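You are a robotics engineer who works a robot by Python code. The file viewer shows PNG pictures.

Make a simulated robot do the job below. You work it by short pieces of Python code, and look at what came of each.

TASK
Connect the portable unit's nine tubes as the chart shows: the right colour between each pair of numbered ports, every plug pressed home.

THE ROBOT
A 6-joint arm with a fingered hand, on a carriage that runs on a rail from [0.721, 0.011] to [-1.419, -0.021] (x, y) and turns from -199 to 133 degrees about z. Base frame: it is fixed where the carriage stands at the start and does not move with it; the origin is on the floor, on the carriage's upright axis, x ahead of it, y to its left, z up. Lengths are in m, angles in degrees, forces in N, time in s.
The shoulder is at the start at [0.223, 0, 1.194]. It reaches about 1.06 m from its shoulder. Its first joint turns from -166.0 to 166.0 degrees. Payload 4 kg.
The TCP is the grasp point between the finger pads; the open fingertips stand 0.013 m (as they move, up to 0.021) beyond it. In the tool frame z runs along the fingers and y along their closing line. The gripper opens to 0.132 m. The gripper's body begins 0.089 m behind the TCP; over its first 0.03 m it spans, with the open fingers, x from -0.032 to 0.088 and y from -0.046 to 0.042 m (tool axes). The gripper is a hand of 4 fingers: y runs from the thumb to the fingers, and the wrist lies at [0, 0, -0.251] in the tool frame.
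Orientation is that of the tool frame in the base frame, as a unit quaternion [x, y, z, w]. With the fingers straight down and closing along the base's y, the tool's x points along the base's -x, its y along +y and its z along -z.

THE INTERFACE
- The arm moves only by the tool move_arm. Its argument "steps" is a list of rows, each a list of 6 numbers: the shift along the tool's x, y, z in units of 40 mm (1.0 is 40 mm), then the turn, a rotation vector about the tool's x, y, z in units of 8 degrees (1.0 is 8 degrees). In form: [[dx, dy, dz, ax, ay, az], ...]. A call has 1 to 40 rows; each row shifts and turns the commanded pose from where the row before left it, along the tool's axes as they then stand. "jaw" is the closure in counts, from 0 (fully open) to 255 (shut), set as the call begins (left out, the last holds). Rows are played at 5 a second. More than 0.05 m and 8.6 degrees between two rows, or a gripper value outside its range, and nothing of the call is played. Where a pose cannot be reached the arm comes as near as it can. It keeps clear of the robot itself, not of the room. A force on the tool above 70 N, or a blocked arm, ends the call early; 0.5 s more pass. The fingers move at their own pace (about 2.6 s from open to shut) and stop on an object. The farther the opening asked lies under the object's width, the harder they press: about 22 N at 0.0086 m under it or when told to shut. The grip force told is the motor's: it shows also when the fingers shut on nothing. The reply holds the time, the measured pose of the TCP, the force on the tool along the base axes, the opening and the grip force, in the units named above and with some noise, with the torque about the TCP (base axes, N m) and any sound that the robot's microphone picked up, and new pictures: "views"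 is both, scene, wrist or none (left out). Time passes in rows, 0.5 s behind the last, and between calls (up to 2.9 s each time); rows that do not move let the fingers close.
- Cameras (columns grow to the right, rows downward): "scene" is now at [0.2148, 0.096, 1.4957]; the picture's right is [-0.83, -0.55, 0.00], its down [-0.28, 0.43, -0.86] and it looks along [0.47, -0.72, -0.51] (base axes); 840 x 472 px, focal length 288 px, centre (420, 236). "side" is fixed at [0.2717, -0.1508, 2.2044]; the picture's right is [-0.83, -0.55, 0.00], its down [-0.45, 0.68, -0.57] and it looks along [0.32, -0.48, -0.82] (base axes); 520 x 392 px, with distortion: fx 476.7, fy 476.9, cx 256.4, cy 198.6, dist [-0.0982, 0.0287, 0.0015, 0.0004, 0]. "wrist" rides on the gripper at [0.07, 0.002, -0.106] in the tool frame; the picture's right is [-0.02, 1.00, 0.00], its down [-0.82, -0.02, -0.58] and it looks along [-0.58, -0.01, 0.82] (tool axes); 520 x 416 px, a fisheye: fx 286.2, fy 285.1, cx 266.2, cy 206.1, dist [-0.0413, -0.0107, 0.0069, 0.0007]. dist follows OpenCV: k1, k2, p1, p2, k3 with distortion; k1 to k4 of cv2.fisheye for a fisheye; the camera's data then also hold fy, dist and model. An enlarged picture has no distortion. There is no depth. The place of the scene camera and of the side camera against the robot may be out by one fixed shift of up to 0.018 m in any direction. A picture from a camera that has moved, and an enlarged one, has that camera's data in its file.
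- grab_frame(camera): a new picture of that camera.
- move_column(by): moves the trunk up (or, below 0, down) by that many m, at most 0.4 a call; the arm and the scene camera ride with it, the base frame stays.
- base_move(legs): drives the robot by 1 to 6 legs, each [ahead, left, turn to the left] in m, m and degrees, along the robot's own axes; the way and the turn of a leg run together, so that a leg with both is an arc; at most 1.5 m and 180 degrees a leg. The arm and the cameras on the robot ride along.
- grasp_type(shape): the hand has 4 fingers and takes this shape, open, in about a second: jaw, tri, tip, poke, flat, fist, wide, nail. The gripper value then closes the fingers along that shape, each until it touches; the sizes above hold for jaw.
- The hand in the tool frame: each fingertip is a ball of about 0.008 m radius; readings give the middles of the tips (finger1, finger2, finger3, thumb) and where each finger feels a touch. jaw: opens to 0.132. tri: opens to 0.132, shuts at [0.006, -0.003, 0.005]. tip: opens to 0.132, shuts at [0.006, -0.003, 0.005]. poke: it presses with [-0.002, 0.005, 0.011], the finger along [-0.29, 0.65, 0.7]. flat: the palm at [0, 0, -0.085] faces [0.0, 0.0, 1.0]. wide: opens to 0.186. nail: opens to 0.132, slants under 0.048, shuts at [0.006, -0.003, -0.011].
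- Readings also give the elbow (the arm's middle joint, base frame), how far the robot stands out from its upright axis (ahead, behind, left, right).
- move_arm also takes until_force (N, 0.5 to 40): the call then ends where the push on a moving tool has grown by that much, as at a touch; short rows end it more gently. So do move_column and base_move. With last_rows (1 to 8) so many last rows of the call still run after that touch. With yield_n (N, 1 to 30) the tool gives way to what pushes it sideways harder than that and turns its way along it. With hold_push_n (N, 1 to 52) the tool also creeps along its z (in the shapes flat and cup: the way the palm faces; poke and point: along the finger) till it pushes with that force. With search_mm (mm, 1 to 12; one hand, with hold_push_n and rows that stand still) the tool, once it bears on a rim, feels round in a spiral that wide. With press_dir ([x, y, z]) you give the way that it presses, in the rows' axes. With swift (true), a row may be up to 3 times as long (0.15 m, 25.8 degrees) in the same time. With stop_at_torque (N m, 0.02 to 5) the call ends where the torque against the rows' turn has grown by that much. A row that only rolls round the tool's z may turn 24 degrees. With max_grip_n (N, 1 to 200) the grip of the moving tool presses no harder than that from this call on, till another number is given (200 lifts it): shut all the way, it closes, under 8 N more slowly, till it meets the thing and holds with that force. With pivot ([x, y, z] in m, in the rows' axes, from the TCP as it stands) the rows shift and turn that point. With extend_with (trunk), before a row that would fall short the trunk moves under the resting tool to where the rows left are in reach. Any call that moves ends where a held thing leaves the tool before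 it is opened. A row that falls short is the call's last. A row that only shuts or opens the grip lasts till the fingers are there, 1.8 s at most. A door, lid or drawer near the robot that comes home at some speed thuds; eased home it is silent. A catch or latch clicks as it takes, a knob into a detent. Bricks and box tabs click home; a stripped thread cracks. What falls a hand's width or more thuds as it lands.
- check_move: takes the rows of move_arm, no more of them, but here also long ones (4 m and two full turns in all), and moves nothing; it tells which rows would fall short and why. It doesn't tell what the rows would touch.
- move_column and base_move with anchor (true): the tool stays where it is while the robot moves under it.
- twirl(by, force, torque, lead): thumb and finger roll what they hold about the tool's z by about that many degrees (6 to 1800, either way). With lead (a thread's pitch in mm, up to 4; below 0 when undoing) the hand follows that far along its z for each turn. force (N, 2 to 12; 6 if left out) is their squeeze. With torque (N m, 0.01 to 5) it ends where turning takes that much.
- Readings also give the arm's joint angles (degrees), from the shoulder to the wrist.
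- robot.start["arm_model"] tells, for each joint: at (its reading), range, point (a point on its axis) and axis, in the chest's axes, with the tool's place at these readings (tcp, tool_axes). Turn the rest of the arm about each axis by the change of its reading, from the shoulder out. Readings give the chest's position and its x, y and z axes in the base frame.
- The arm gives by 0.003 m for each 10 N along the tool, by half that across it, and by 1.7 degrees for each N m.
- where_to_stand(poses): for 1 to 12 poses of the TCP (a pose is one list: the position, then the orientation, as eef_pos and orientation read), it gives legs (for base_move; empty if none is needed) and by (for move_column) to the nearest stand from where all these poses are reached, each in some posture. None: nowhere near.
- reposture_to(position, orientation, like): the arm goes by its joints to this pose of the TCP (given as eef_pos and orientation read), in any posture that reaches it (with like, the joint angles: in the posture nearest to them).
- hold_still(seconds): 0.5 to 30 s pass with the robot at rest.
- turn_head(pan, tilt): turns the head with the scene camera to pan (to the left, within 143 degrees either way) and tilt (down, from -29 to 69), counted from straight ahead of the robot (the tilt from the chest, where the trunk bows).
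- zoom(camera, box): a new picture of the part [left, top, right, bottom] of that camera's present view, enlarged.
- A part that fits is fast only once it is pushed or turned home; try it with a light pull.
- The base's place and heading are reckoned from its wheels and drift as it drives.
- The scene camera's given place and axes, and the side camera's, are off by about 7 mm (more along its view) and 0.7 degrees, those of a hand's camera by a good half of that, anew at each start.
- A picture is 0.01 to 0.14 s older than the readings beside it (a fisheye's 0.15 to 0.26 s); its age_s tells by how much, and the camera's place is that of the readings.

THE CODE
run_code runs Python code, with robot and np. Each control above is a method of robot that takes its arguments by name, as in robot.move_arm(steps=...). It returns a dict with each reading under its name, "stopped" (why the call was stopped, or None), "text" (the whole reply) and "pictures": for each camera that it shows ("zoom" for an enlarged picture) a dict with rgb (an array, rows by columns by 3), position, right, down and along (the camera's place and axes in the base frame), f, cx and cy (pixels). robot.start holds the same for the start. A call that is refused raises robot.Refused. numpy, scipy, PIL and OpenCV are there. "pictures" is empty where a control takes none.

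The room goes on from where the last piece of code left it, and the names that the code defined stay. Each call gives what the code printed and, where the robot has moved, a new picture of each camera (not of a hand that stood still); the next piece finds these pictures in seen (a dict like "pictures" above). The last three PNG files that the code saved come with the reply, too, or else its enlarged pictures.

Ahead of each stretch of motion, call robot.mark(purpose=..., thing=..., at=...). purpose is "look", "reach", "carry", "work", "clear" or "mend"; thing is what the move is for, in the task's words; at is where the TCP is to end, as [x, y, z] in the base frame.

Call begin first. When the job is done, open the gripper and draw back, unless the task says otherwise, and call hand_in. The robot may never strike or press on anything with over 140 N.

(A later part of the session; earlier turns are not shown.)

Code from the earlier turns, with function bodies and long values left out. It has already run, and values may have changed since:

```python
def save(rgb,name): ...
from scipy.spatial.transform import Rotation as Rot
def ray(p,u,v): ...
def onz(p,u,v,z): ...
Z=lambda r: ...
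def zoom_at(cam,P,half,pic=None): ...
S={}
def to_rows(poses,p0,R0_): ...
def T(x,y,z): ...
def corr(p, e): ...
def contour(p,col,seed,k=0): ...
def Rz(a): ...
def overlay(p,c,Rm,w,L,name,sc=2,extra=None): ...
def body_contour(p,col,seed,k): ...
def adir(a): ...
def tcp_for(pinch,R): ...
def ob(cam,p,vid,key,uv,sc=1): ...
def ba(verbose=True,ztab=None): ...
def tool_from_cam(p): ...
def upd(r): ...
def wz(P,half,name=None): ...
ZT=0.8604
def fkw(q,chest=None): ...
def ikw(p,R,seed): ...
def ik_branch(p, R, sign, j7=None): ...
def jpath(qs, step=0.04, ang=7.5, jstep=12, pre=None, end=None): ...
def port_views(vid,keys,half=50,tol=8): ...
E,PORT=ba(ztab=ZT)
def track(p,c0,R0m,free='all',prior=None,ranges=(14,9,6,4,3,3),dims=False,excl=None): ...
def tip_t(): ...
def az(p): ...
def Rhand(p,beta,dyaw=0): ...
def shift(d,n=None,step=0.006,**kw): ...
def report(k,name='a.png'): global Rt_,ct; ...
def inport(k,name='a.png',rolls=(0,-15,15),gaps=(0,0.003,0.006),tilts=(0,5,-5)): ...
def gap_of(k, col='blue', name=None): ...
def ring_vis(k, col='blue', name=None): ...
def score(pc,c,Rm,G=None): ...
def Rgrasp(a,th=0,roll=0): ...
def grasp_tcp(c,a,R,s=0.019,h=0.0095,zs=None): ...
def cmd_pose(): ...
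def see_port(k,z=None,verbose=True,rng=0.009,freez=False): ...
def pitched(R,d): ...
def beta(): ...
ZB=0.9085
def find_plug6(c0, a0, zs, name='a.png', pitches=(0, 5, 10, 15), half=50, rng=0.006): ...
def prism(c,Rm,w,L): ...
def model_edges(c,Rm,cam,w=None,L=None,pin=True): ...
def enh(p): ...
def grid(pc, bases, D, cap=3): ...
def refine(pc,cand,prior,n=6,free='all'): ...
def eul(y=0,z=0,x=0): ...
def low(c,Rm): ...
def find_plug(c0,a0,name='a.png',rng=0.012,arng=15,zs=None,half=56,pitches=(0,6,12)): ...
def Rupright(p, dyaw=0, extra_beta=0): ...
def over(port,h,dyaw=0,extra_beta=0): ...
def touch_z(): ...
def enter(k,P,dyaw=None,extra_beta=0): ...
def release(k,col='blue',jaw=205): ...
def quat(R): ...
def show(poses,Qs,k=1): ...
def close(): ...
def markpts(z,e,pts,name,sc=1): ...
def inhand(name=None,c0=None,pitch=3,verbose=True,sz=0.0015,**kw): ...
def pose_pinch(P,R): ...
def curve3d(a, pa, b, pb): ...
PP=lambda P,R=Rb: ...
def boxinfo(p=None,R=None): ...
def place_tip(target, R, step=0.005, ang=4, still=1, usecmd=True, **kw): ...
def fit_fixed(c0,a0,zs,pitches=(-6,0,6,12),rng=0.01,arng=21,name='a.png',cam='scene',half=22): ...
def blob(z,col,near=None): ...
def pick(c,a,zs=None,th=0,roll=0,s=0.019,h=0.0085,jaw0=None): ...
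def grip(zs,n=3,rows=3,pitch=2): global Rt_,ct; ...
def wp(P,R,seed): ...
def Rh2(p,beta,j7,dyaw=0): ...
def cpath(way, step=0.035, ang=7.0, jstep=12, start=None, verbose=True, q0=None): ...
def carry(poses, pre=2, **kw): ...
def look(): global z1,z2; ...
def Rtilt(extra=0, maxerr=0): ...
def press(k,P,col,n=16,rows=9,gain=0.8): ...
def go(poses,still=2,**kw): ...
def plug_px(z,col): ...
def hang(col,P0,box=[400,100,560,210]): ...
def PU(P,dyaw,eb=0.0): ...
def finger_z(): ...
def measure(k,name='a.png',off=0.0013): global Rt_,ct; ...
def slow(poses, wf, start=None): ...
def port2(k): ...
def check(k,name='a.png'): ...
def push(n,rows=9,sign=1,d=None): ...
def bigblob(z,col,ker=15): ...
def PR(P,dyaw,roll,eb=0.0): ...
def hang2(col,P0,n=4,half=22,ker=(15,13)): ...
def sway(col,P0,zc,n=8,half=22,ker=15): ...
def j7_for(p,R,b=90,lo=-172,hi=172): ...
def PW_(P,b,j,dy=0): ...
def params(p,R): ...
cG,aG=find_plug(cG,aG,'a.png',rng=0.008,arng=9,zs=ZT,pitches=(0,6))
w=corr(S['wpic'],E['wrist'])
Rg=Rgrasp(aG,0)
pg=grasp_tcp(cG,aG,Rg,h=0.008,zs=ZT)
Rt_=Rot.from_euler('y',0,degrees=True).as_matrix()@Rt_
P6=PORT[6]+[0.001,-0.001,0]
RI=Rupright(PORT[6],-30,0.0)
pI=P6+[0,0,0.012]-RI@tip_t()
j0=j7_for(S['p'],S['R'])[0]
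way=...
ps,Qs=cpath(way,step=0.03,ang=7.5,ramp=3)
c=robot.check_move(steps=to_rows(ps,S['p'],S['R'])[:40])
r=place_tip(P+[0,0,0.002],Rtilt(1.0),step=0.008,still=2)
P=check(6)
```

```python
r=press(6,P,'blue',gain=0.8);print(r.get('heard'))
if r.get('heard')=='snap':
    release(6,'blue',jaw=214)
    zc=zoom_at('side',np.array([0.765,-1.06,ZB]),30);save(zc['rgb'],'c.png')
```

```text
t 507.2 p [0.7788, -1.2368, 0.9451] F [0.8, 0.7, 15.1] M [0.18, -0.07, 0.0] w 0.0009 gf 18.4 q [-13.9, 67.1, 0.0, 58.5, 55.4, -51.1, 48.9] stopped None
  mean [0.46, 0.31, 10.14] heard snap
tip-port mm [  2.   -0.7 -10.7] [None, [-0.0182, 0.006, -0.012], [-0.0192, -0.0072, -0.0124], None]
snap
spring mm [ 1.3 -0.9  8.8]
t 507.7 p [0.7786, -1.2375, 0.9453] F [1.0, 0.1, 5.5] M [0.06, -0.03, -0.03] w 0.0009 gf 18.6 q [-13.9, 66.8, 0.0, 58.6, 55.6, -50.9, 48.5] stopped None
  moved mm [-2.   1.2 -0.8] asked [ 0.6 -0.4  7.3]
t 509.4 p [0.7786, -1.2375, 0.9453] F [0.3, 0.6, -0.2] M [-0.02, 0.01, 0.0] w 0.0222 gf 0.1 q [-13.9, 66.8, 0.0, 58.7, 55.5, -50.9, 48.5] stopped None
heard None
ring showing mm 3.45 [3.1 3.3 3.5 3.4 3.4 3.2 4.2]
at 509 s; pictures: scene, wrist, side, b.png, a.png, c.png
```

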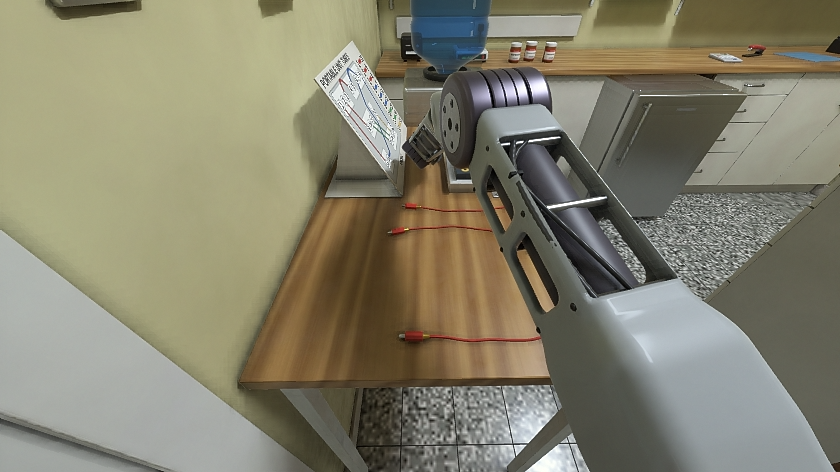

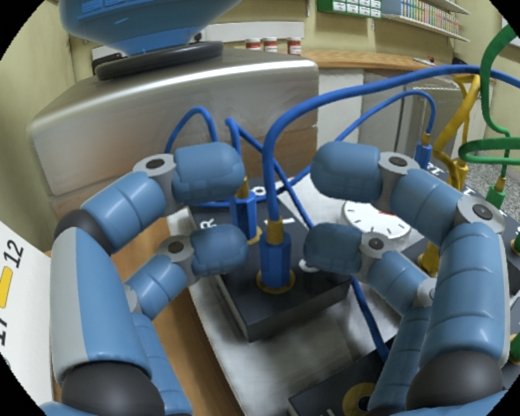

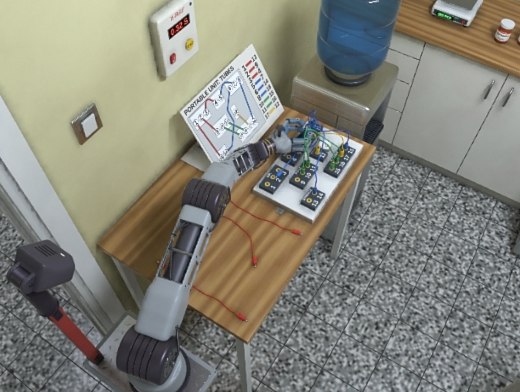

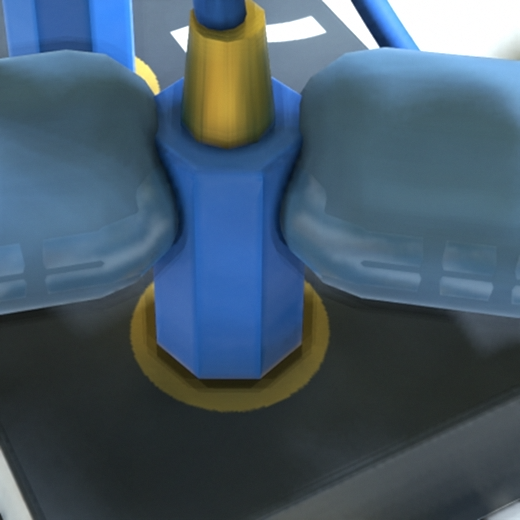

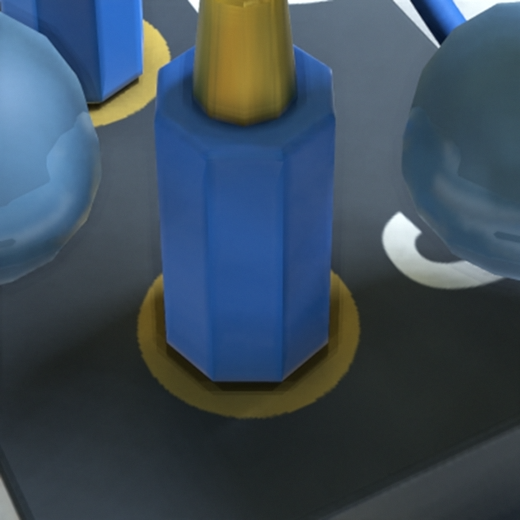

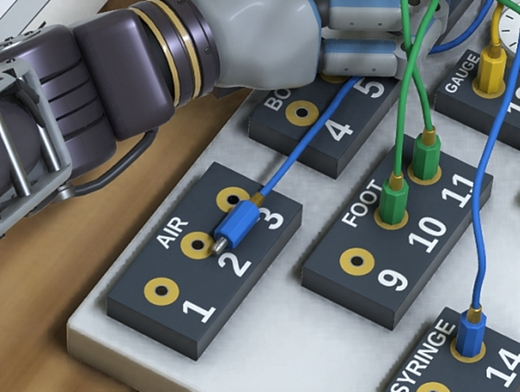

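```python
w=corr(S['wpic'],E['wrist'])
def on_toolx(uv,x):
    o=np.array(w['position']);d=ray(w,*uv)
    if isinstance(d,tuple):o,d=d
    ot=S['R'].T@(o-S['p']);dt=S['R'].T@d;return ot+dt*(x-ot[0])/dt[0]
for n,uv,x in [('DIP',(397,162),0.027),('PIP',(481,213),0.028),('PIPout',(503,228),0.018),('DIPl',(375,243),-0.009),('outer2',(505,300),0.018),('outer3',(500,355),0.018),('LDIP',(154,163),0.027),('Lout',(52,245),0.018)]:print(n,on_toolx(uv,x).round(4))
print(S['r']['fingertips'])
c=corr(zc,E['side'])
t_,c_,k_=[onz(c,*v,ZB+0.0065) for v in ((215,252),(238,222),(263,193))]
print(t_,c_,k_,np.degrees(np.arctan2(*(t_-k_)[1::-1])),'p9',onz(c,356,261,ZB),'p10',onz(c,392,223,ZB),'p2',onz(c,197,245,ZB),PORT[10],PORT[9],PORT[2])
```

```text
DIP [ 0.027   0.0373 -0.0187]
PIP [ 0.028   0.0534 -0.0485]
PIPout [ 0.018   0.0746 -0.0444]
DIPl [-0.009   0.037  -0.0187]
outer2 [ 0.018   0.0541 -0.0717]
outer3 [ 0.018   0.044  -0.0855]
LDIP [ 0.027  -0.0421 -0.0183]
Lout [ 0.018  -0.0708 -0.0498]
[[0.0176, 0.0174, -0.0109], [-0.0185, 0.019, -0.0112], [-0.0183, -0.0186, -0.0113], [0.0176, -0.0184, -0.0107]]
[ 0.7663 -1.0085  0.915 ] [ 0.7669 -1.0321  0.915 ] [ 0.7663 -1.056   0.915 ] 90.10325845363472 p9 [ 0.7038 -1.0492  0.9085] p10 [ 0.701  -1.0816  0.9085] p2 [ 0.7792 -1.0114  0.9085] [ 0.7052 -1.0845  0.9085] [ 0.7031 -1.0488  0.9085] [ 0.7787 -1.0112  0.9085]
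at 509 s; pictures: none, as the robot has not moved
```

```python
cG=np.array([0.7669,-1.0321,0.915]);aG=91.
Rg=Rgrasp(aG+3,0.5);pg=grasp_tcp(cG,aG,Rg,h=0.008,zs=ZB,s=0.0175)
jf,e=j7_for(pg,Rg);print(jf,e)
ps,Qs=cpath([(T(0.014,-0.004,-0.035),S['R']),(S['p']+[0.045,0.085,0.05],pitched(S['R'],5)),([0.81,-1.085,1.06],20,90,-10),([0.79,-1.04,1.07],42,90,0),([0.775,-1.035,1.04],68,90,0),(pg+[0.003,0.008,0.08],86,jf,0),(pg+[0.002,0.002,0.04],89.5,jf,0)],step=0.04,ang=7.8)
show(ps,Qs,2);print(len(ps))
c=robot.check_move(steps=to_rows(ps,S['p'],S['R'])[:40]);print(c['text'][:200])
```

```text
91.09999999998502 0.5000017095226725
n 19 ok False err 0.0 
 min [-19.  24.  39.  36. -83. -90.] max [ -5.  67. 100. 180.  -4.  60.] maxstep [  3.   8.  11. 119.  11. 122.] end [ -5.  57.  39. 180. -83. -89.]
[ 0.782 -1.227  0.949] b 0 [-15.  65.  61.  55. -52.  49.]
[ 0.812 -1.177  0.977] b 2 [-18.  57.  74.  58. -55.  51.]
[ 0.819 -1.124  1.023] b 10 [-18.  43.  89.  58. -46.  51.]
[ 0.813 -1.096  1.053] b 17 [-13.  33.  98.  42. -29.  58.]
[ 0.802 -1.062  1.066] b 28 [ -9.  26. 100.  38.  -9.  55.]
[ 0.79 -1.04  1.07] b 42 [ -6.  24.  93. 180. -15. -90.]
[ 0.78  -1.036  1.058] b 57 [ -6.  29.  81. 180. -38. -90.]
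[ 0.774 -1.036  1.032] b 72 [ -5.  37.  66. 180. -59. -90.]
[ 0.77  -1.047  0.983] b 86 [ -5.  52.  44. 180. -80. -89.]
[ 0.769 -1.053  0.945] b 90 [ -5.  57.  39. 180. -83. -89.]
19
would fall short: row 10, 11, 12, 13, 14, 15, 16, 18 (row 10: the arm can't take that pose from this posture; short by 0.007 m and 3.0 degrees; another posture of the arm reaches the last pose; with e
at 509 s; pictures: scene, wrist, side
```

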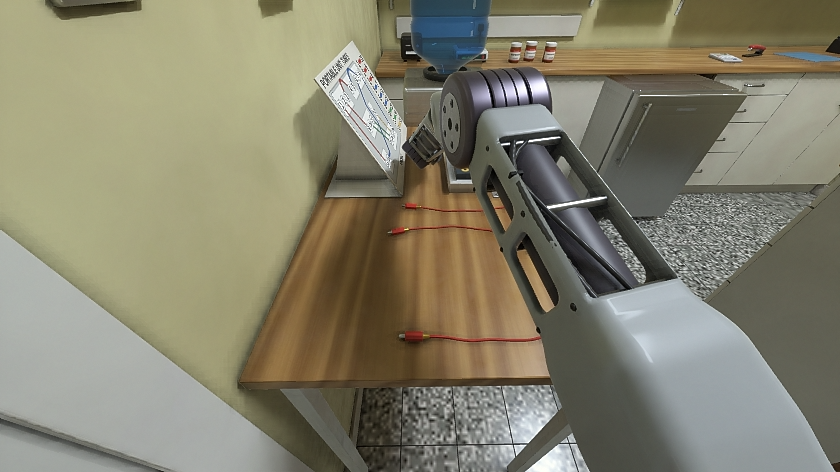

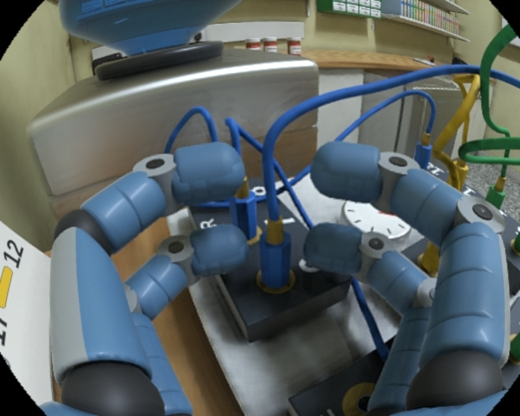

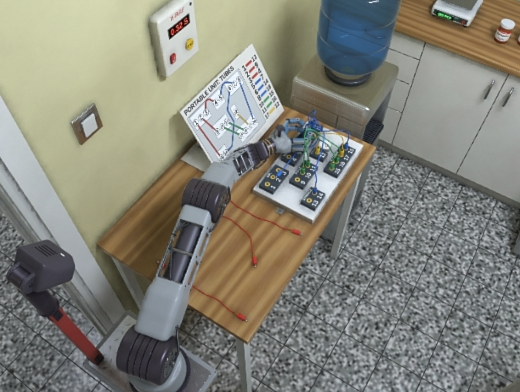

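```python
ps,Qs=cpath([(T(0.014,-0.004,-0.035),S['R']),(S['p']+[0.045,0.085,0.05],pitched(S['R'],4)),([0.812,-1.09,1.055],13,90,-13),([0.80,-1.055,1.072],25,90,0),([0.788,-1.037,1.07],45,90,0),([0.775,-1.035,1.04],68,90,0),(pg+[0.003,0.008,0.08],86,jf,0),(pg+[0.002,0.002,0.04],89.5,jf,0)],step=0.04,ang=7.8)
show(ps,Qs,2);print(len(ps))
c=robot.check_move(steps=to_rows(ps,S['p'],S['R'])[:40]);print(c['text'][:200])
if c['text'].startswith('every row'):
    robot.mark(purpose='reach',thing='blue tube for 5-7, second plug',at=[float(v) for v in pg])
    r=go(ps,jaw=214)
    cG,aG=find_plug(cG,aG,'a.png',rng=0.008,arng=9,zs=ZB,pitches=(0,6));look()
```

```text
n 20 ok True err 0.0 
 min [-19.  23.  39.  -0. -56.  48.] max [ -5.  67. 103.  60.  83.  91.] maxstep [ 3.  8. 11. 16. 11. 12.] end [-5. 57. 39.  0. 83. 91.]
[ 0.782 -1.227  0.949] b 0 [-15.  65.  61.  55. -52.  49.]
[ 0.812 -1.177  0.977] b 2 [-18.  57.  74.  57. -56.  51.]
[ 0.819 -1.123  1.022] b 8 [-18.  44.  89.  55. -49.  53.]
[ 0.812 -1.092  1.054] b 13 [-13.  33. 100.  35. -35.  65.]
[ 0.803 -1.062  1.07 ] b 21 [ -8.  26. 103.   6. -18.  85.]
[ 0.793 -1.042  1.071] b 36 [-7. 23. 98.  0.  5. 90.]
[ 0.785 -1.036  1.067] b 50 [-6. 26. 87.  0. 27. 90.]
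[ 0.776 -1.035  1.046] b 65 [-5. 33. 74.  0. 49. 90.]
[ 0.771 -1.041  1.012] b 80 [-5. 44. 55.  0. 70. 91.]
[ 0.769 -1.051  0.957] b 89 [-5. 56. 40.  0. 83. 91.]
20
every row is in reach
fingertips at the last pose, as now bent (base frame): [[0.753, -1.073, 0.956], [0.749, -1.037, 0.955], [0.787, -1.035, 0.955], [0.79, -1.07, 0.956]]
from commanded pose [ 1.8 -1.1 -0.8]
t 514.2 p [0.7675, -1.0506, 0.9453] F [0.5, 0.5, 0.3] M [-0.02, 0.0, -0.01] w 0.0222 gf 0.0 q [-4.4, 56.6, 0.0, 40.7, 0.2, 82.2, 90.5] stopped None
  miss mm [-0.6  2.  -0.3] deg [-0.03 -0.2   0.44]
plug at [ 0.7686 -1.032   0.9161] a 90.6 pin down 5.5 score 580 med 0.21 in tool [-0.0192 -0.0019  0.0288]
at 514 s; pictures: scene, wrist, side, a.png, b.png, c.png
```

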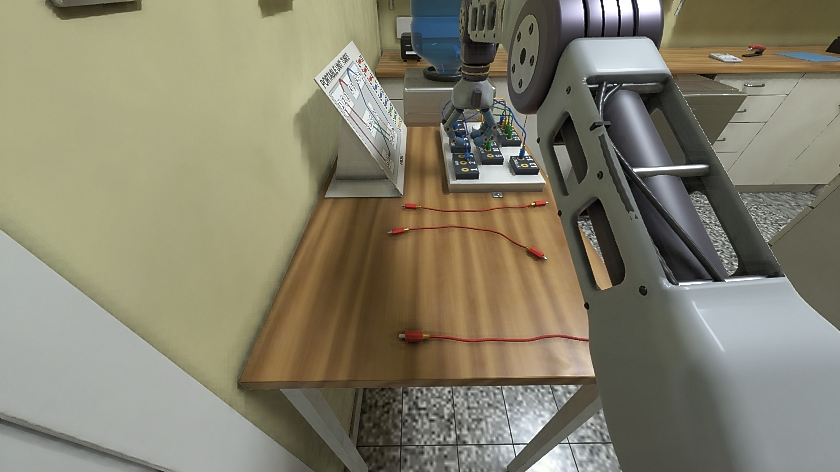

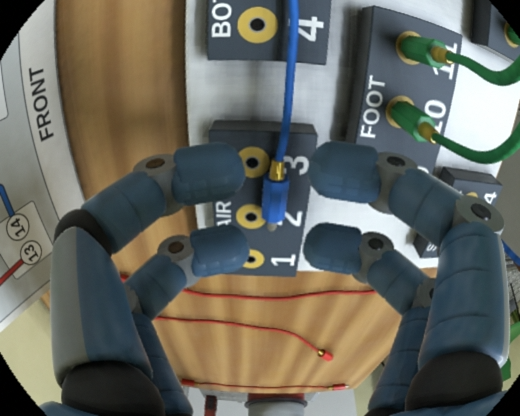

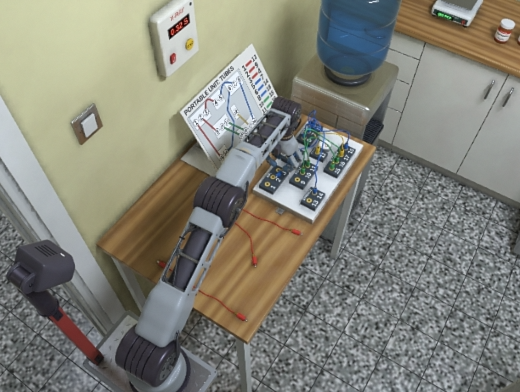

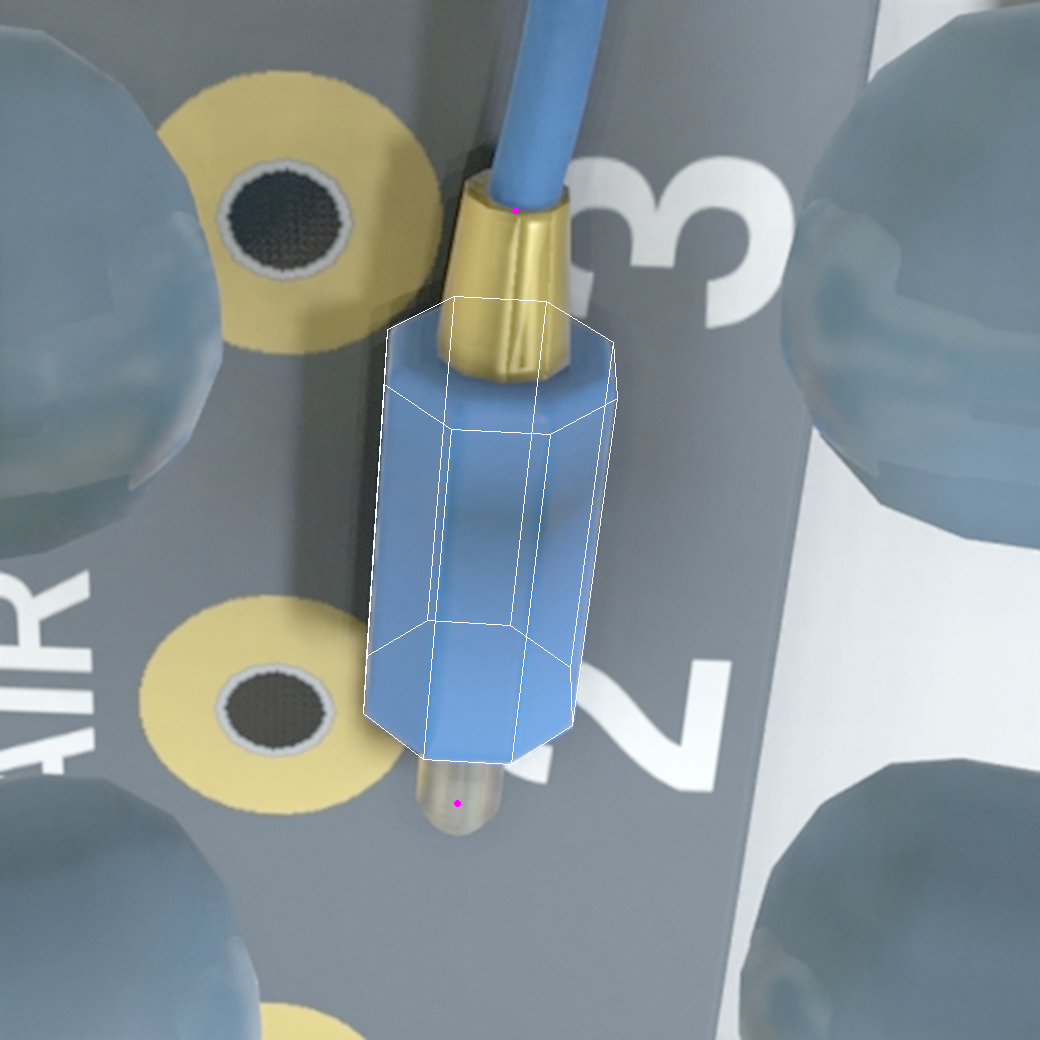

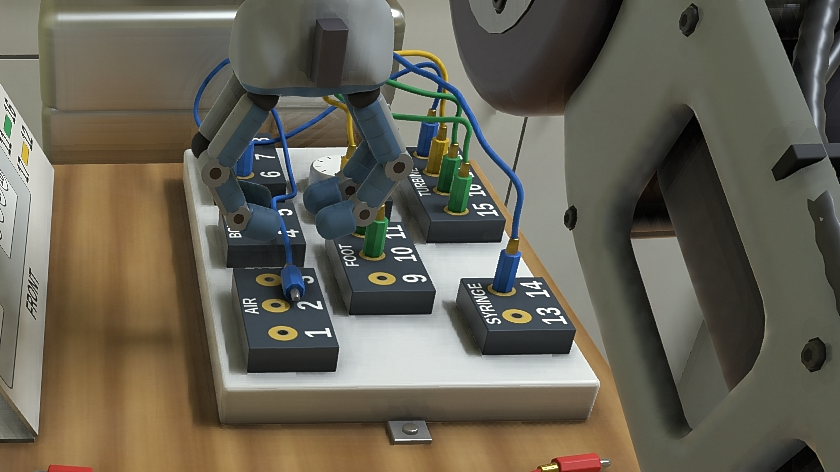

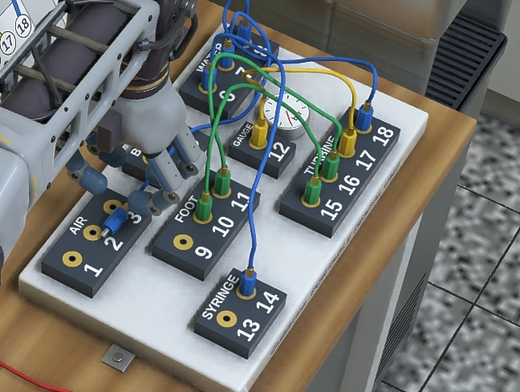

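```python
r=pick(cG+[0.001,0,0],aG+2,zs=ZB,th=0.5,h=0.0088,s=0.018)
print(r['text'][:0],r.get('touch'))
if not any(t is not None and t[2]<-0.02 for t in (r.get('touch') or [])):
    grip(ZB,n=3,rows=2,pitch=0)
```

```text
from commanded pose [-0.5 -2.   0.2]
t 515.4 p [0.7691, -1.0546, 0.907] F [-0.4, -0.1, -0.1] M [0.02, 0.02, 0.01] w 0.0222 gf 0.0 q [-4.5, 59.2, 0.0, 41.3, 0.0, 80.1, 92.9] stopped None
  miss mm [0.1 0.7 1.4] deg [ 0.24  0.03 -0.26]
pinch height 0.0103 plug in tool [-0.0229 -0.0012 -0.0082] None
 None
t 516.2 p [0.7684, -1.0553, 0.9046] F [0.2, 0.4, 1.7] M [0.05, 0.02, 0.03] w 0.0222 gf 0.1 q [-4.5, 59.2, 0.0, 41.5, 0.0, 79.9, 92.9] stopped None
pinch height 0.0069 [None, [-0.0161, 0.0172, -0.003], [-0.0159, -0.0176, -0.003], None]
t 519.0 p [0.7691, -1.0541, 0.9044] F [0.3, -0.5, 3.2] M [0.09, -0.01, 0.01] w 0.0042 gf 5.5 q [-4.5, 59.2, 0.0, 41.6, 0.1, 79.8, 92.8] stopped None
pinch height 0.0071 [[0.0175, 0.0069, -0.0096], [-0.0176, 0.0114, -0.0126], [-0.0184, -0.013, -0.0108], [0.0179, -0.0092, -0.0101]] [None, [-0.0185, 0.0065, -0.0098], [-0.0177, -0.008, -0.0089], None]
in hand: centre [-0.0241 -0.0022 -0.0106] pitch -3.1 side 1.7 roll 4.6 tip [-0.0466 -0.0015 -0.0118] score 675 med 0.35
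touch z -0.007235000000000001
at 519 s; pictures: scene, wrist, side, a.png
```

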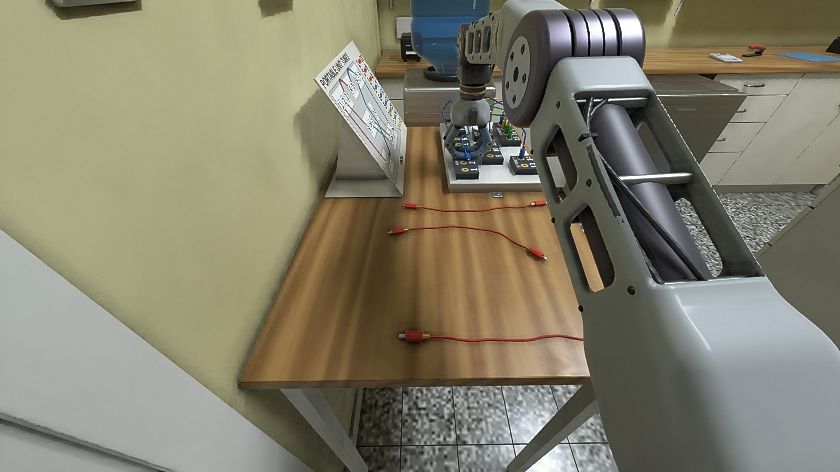

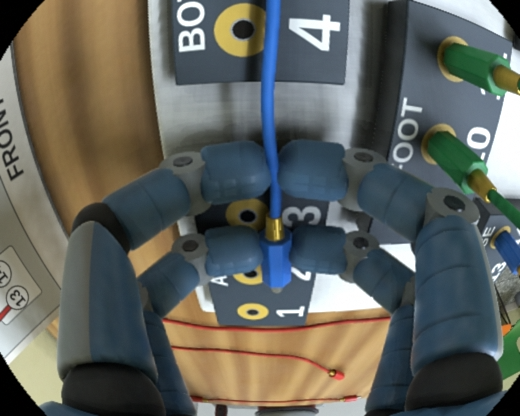

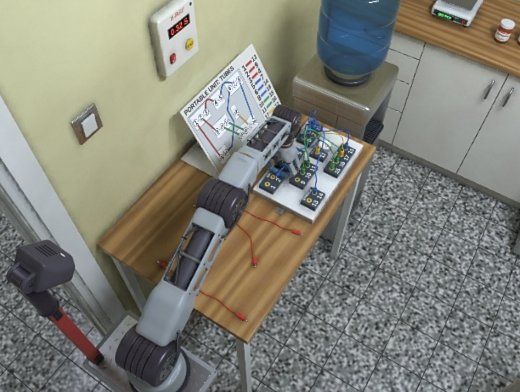

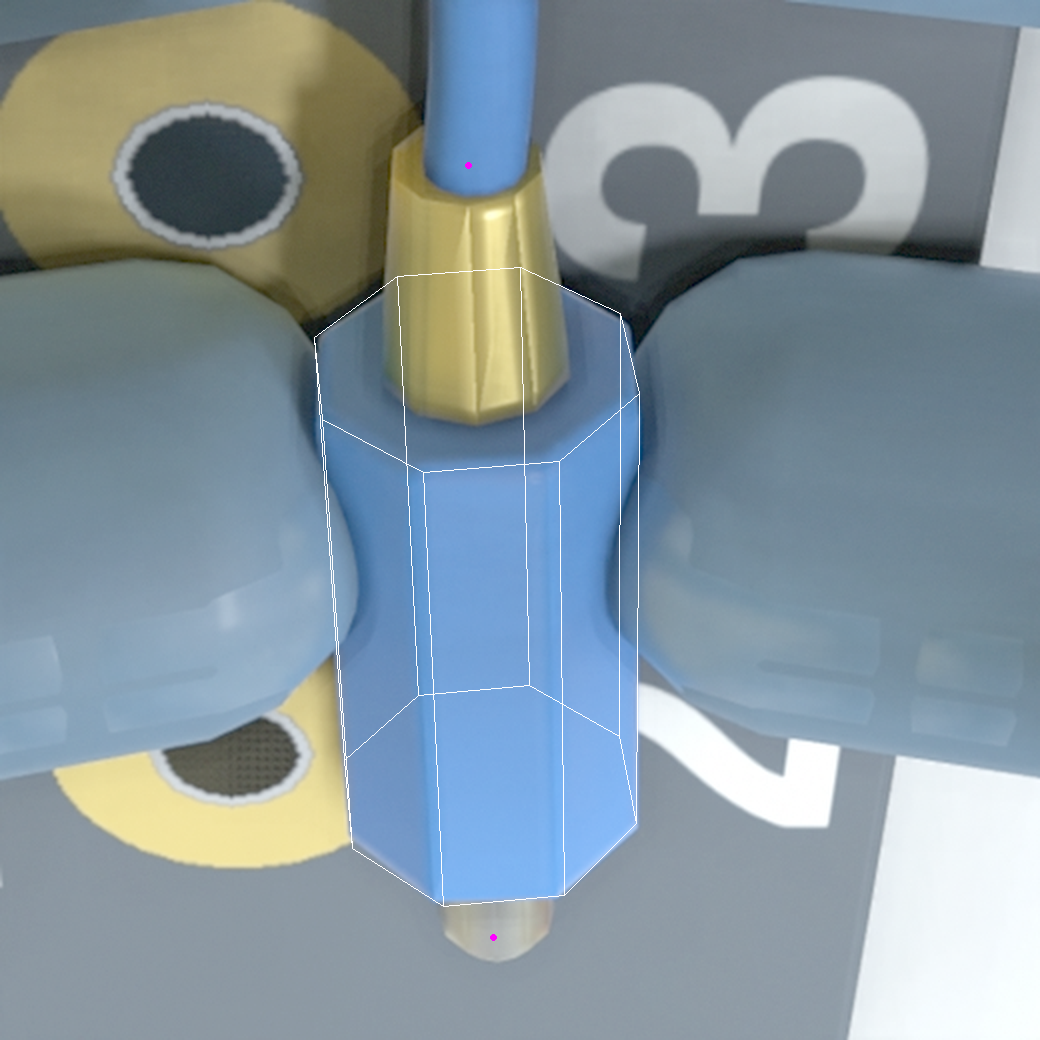

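```python
P5=PORT[5]+[0.0008,-0.001,0]
RI=Rupright(PORT[5],-30,1.5);pI=P5+[0,0,0.012]-RI@tip_t()
j0=j7_for(S['p'],S['R'])[0]
way=[(S['p']+[0.001,0.002,0.025],89,j0,0),PW_([0.778,-1.025,1.0],72,90),PW_([0.788,-1.035,1.065],46,90),PW_([0.797,-1.065,1.085],22,90,0),PW_([0.803,-1.11,1.055],6,90,-15),PW_([0.797,-1.142,1.003],0,90,-27),(pI+[0,0.001,0.017],RI)]
ps,Qs=cpath(way,step=0.03,ang=7.5,ramp=3)
show(ps,Qs,2);print(len(ps))
c=robot.check_move(steps=to_rows(ps,S['p'],S['R'])[:40]);print(c['text'][:200])
if c['text'].startswith('every row'):
    robot.mark(purpose='carry',thing='blue tube for 5-7, second plug to port 5',at=[float(v) for v in pI])
    r=carry(ps,pre=2,jaw=255,max_grip_n=18);print(r['fingertips'])
    P=measure(5,off=0.0018);look()
```

```text
n 20 ok True err 0.0 
 min [-16.  25.  41.  -0. -59.  58.] max [-4. 59. 99. 49. 81. 93.] maxstep [ 2.  7. 10. 13. 11. 10.] end [-15.  55.  81.  49. -59.  60.]
[ 0.767 -1.054  0.913] b 90 [-4. 59. 41.  0. 81. 93.]
[ 0.772 -1.049  0.96 ] b 83 [-5. 49. 53.  0. 71. 92.]
[ 0.78  -1.046  1.006] b 69 [-6. 38. 70.  0. 51. 90.]
[ 0.786 -1.051  1.05 ] b 55 [-6. 30. 81.  0. 34. 90.]
[ 0.791 -1.06   1.079] b 40 [-6. 26. 90.  0. 15. 90.]
[ 0.797 -1.076  1.096] b 26 [-6. 25. 96. -0. -5. 90.]
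[ 0.799 -1.1    1.09 ] b 14 [ -9.  30.  99.  16. -26.  77.]
[ 0.8   -1.126  1.068] b 5 [-13.  38.  94.  35. -42.  64.]
[ 0.792 -1.152  1.022] b 0 [-16.  49.  85.  48. -55.  58.]
[ 0.777 -1.163  0.988] b -2 [-15.  54.  81.  49. -59.  59.]
20
every row is in reach
fingertips at the last pose, as now bent (base frame): [[0.774, -1.15, 1.0], [0.771, -1.148, 0.964], [0.794, -1.159, 0.965], [0.789, -1.157, 1.001]]
cmd-meas mm [ 1.1  0.5 -1.9]
t 523.9 p [0.7763, -1.1628, 0.9851] F [-0.8, -0.2, -0.4] M [-0.01, -0.03, 0.01] w 0.0024 gf 17.7 q [-15.0, 54.5, 0.0, 81.0, 48.7, -59.1, 60.1] stopped None
  miss mm [-1.1 -0.1  1. ] touch [None, [-0.0193, 0.0066, -0.0121], [-0.0181, -0.0069, -0.0121], None] heard None
[[0.0181, 0.0062, -0.0106], [-0.0174, 0.0112, -0.0117], [-0.0188, -0.0116, -0.0108], [0.0196, -0.0079, -0.0108]]
finger z -0.0112 touch z -0.0129 prior -0.0107
in hand: centre [-0.0241 -0.002  -0.0107] pitch -3.8 side 1.9 roll -4.6 tip [-0.0466 -0.0013 -0.0122] score 654 med 0.27
port 5 [ 0.7821 -1.1562  0.9085] off mm [ 0.7 -1.   0. ] ring d 17.98 n 373 by size [ 0.6 -1.1 -0.1]
tip-port mm [-1.   1.2 30. ] axis [ 0.015  0.033 -0.999] beta -1.7
at 524 s; pictures: scene, wrist, side, a.png, b.png, c.png
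```

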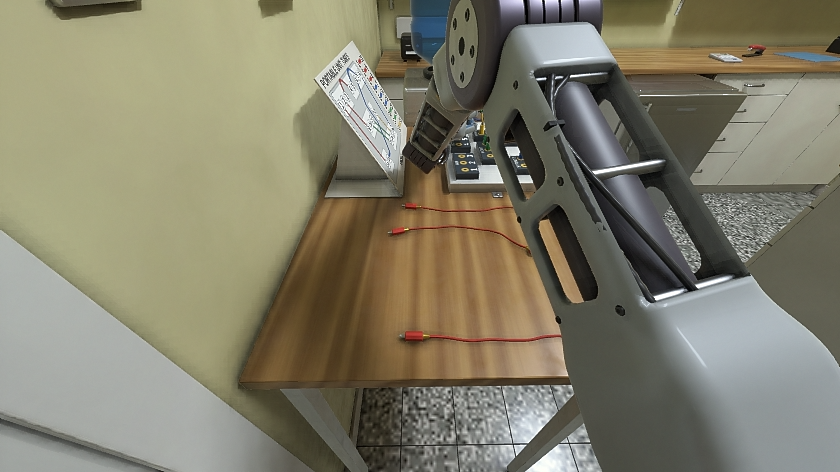

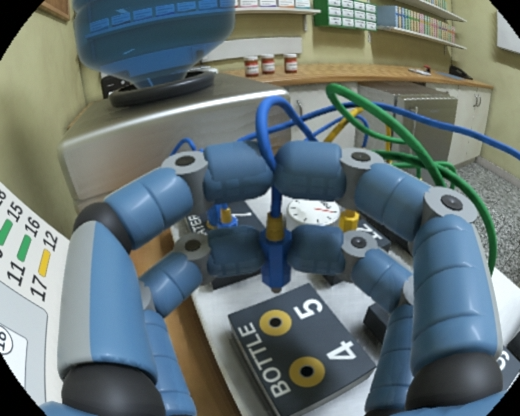

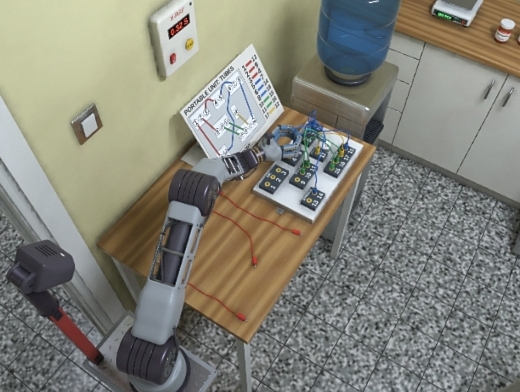

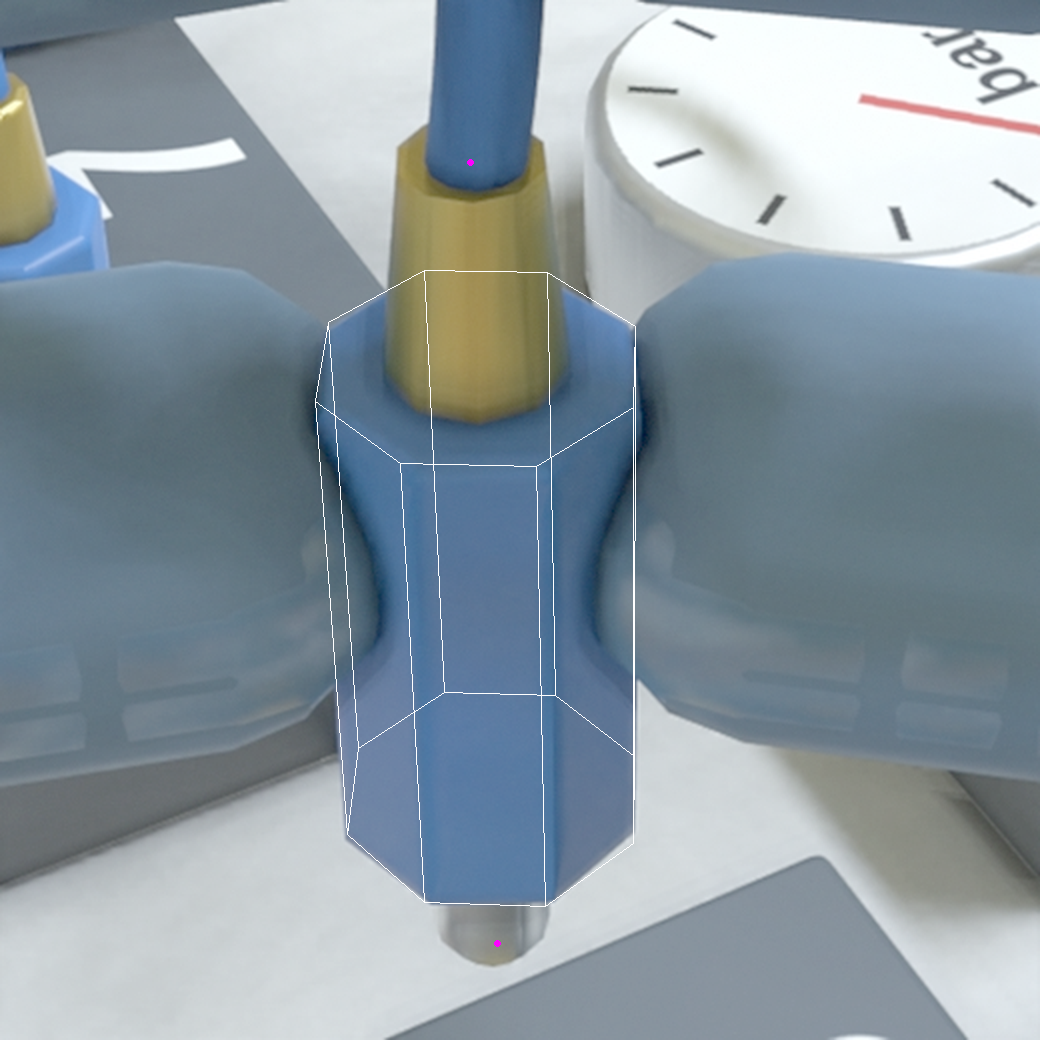

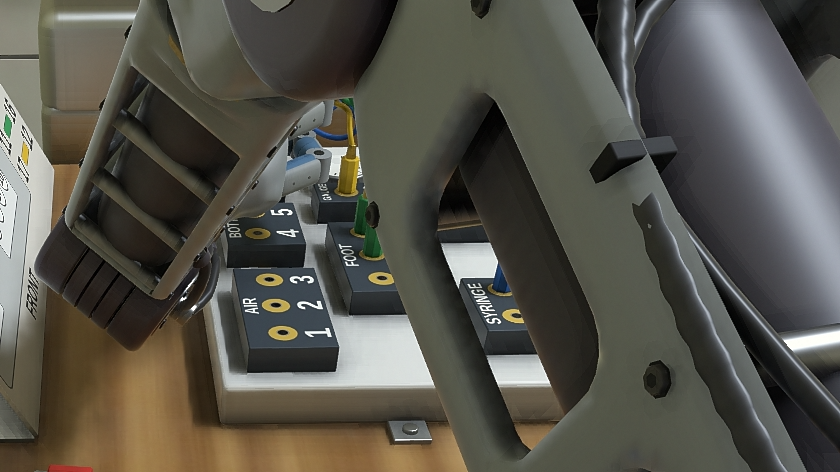

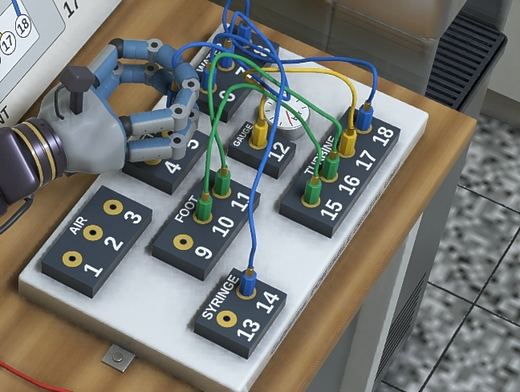

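```python
r=place_tip(P+[0,0,0.002],Rtilt(2.4),step=0.008,still=2)
P=check(5);print(r.get('touch'))
W=T(0,0,-0.251);print('wrist',W)
zs_=zoom_at('scene',W,45);save(zs_['rgb'],'b.png');zd_=zoom_at('side',W,45);save(zd_['rgb'],'c.png')
```

```text
from commanded pose [ 2.1  0.6 -0.9]
t 525.2 p [0.7736, -1.1648, 0.9586] F [0.3, -0.1, 0.7] M [-0.02, 0.0, 0.03] w 0.0024 gf 17.8 q [-14.9, 57.0, 0.0, 80.2, 48.0, -59.8, 61.3] stopped None
  miss mm [-3.  -0.7  0.9] deg [ 0.13  0.05 -0.07]
port 5 [ 0.782  -1.1565  0.9085] off mm [ 0.6 -1.3  0. ] ring d 18.09 n 364 by size [ 0.7 -0.9  0.5]
tip-port mm [-3.  -0.6  2.6] ahead 1.8 left -2.5 axis [ 0.016  0.04  -0.999] beta -1.3
[None, [-0.019, 0.0066, -0.0128], [-0.0186, -0.0065, -0.0124], None]
wrist [ 0.8759 -0.9374  0.9525]
at 525 s; pictures: scene, wrist, side, a.png, b.png, c.png
```

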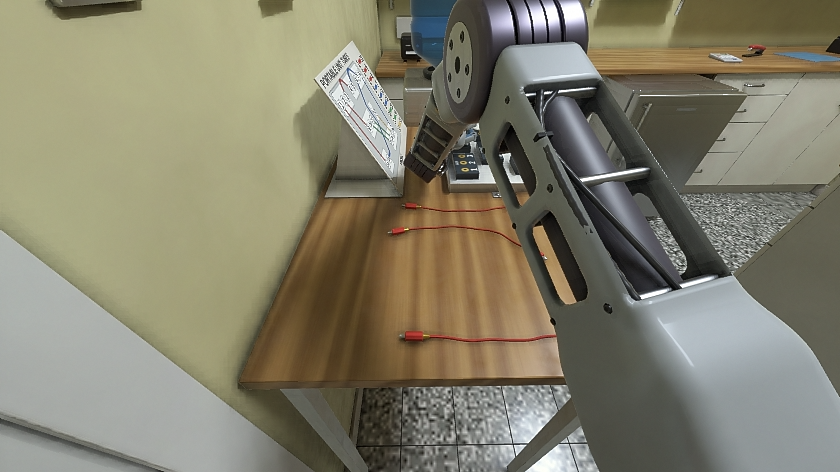

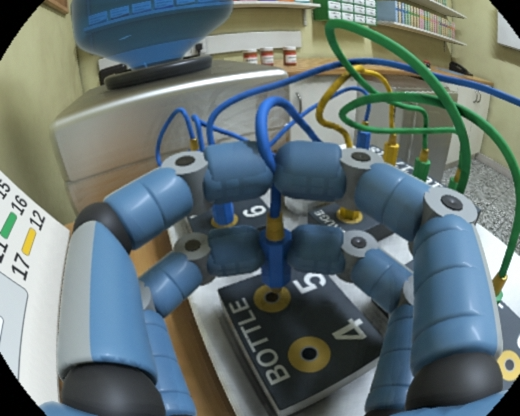

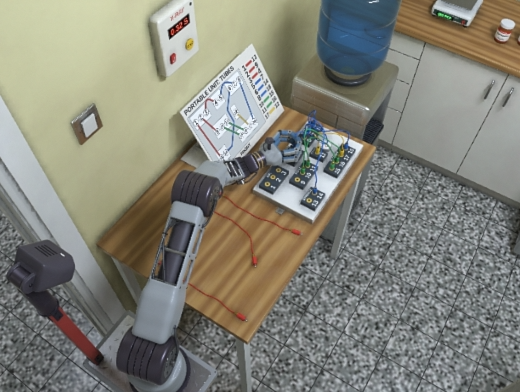

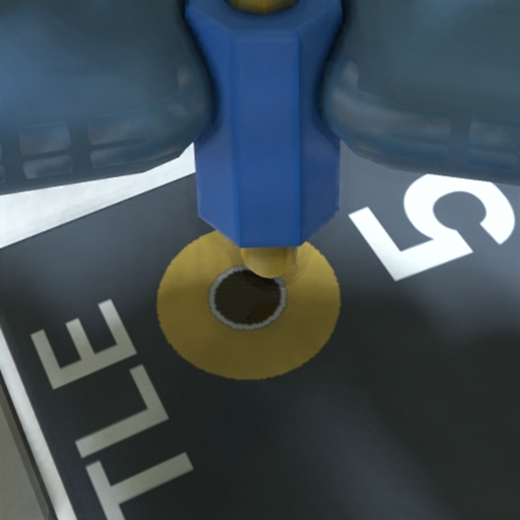

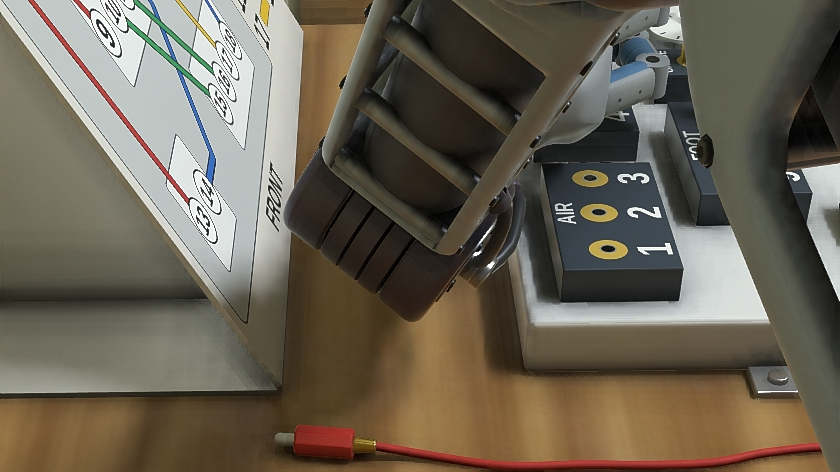

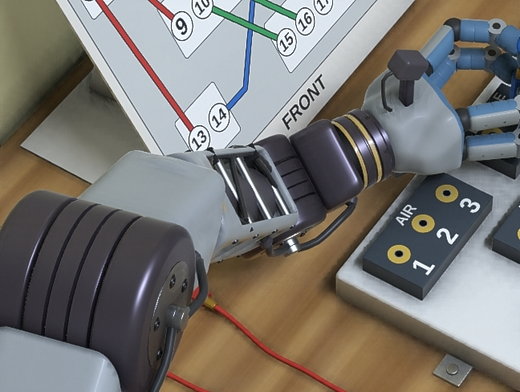

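```python
cmd_pose0=cmd_pose if 'cmd_pose0' not in globals() else cmd_pose0
def cmd_pose():
    c=np.mean([cmd_pose0() for _ in range(1)],0)
    return c if np.linalg.norm(c-S['p'])>0.0038 else S['p'].copy()
r=place_tip(P+[0,0,0.0018],S['R'],step=0.008,still=2)
P=check(5)
```

```text
t 525.9 p [0.7759, -1.1643, 0.9575] F [-0.6, 1.2, 0.3] M [-0.03, 0.02, 0.0] w 0.0024 gf 17.9 q [-15.1, 57.1, 0.0, 80.3, 48.2, -60.0, 61.3] stopped None
  miss mm [ 1.3 -0.3  0.1] deg [0.09 0.1  0.06]
port 5 [ 0.7835 -1.1576  0.9085] off mm [ 2.1 -2.4  0. ] ring d 18.02 n 329 by size [ 2.1 -2.3  0.1]
tip-port mm [-0.3  1.   2.2] ahead -0.8 left -0.7 axis [ 0.015  0.042 -0.999] beta -1.3
at 526 s; pictures: scene, wrist, side, a.png
```

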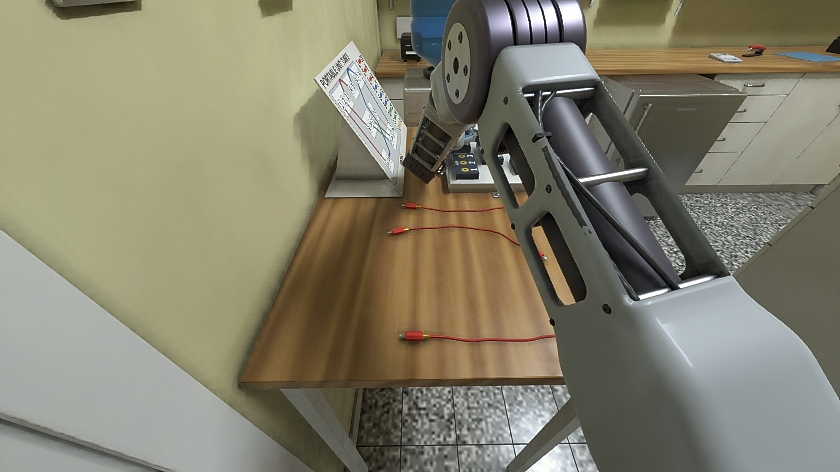

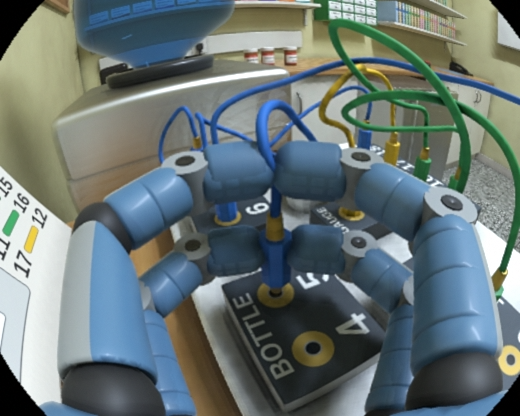

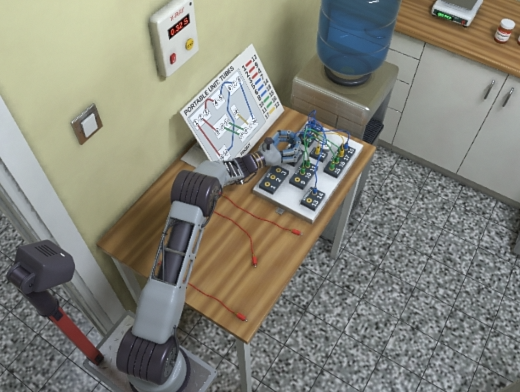

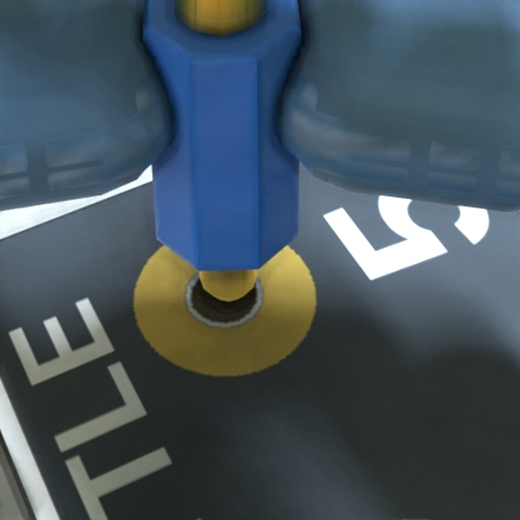

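```python
r=press(5,P,'blue',gain=0.75);print(r.get('heard'))
if r.get('heard')=='snap':
    release(5,'blue',jaw=214)
    tB=Z(robot.zoom(camera='side',box=[140,160,340,330]));save(tB['rgb'],'c.png')
```

```text
t 527.9 p [0.7763, -1.1654, 0.9434] F [0.3, 1.5, 14.3] M [0.15, -0.05, 0.04] w 0.0024 gf 18.0 q [-15.1, 58.8, 0.0, 79.4, 47.7, -60.8, 62.2] stopped None
  mean [-0.91, 0.34, 9.22] heard snap
tip-port mm [  1.2  -0.4 -12.2] [None, [-0.0193, 0.0054, -0.0121], [-0.018, -0.0082, -0.012], None]
snap
spring mm [ 0.4 -1.8  8.5]
t 528.3 p [0.7758, -1.1664, 0.9439] F [-0.9, 3.4, 2.2] M [0.07, -0.02, -0.01] w 0.0024 gf 17.9 q [-15.1, 58.5, 0.0, 79.5, 48.0, -60.3, 61.8] stopped None
  moved mm [-1.7  0.7  0.3] asked [ 0.2 -0.9  7. ]
t 530.1 p [0.7757, -1.1665, 0.9439] F [-0.3, -1.2, 0.4] M [0.02, 0.0, 0.02] w 0.0217 gf 0.0 q [-15.1, 58.6, 0.0, 79.5, 47.9, -60.4, 61.9] stopped None
heard None
ring showing mm 3.35 [3.2 3.3 3.3 3.3 3.2 4.2 4.7]
at 530 s; pictures: scene, wrist, side, b.png, a.png, c.png
```

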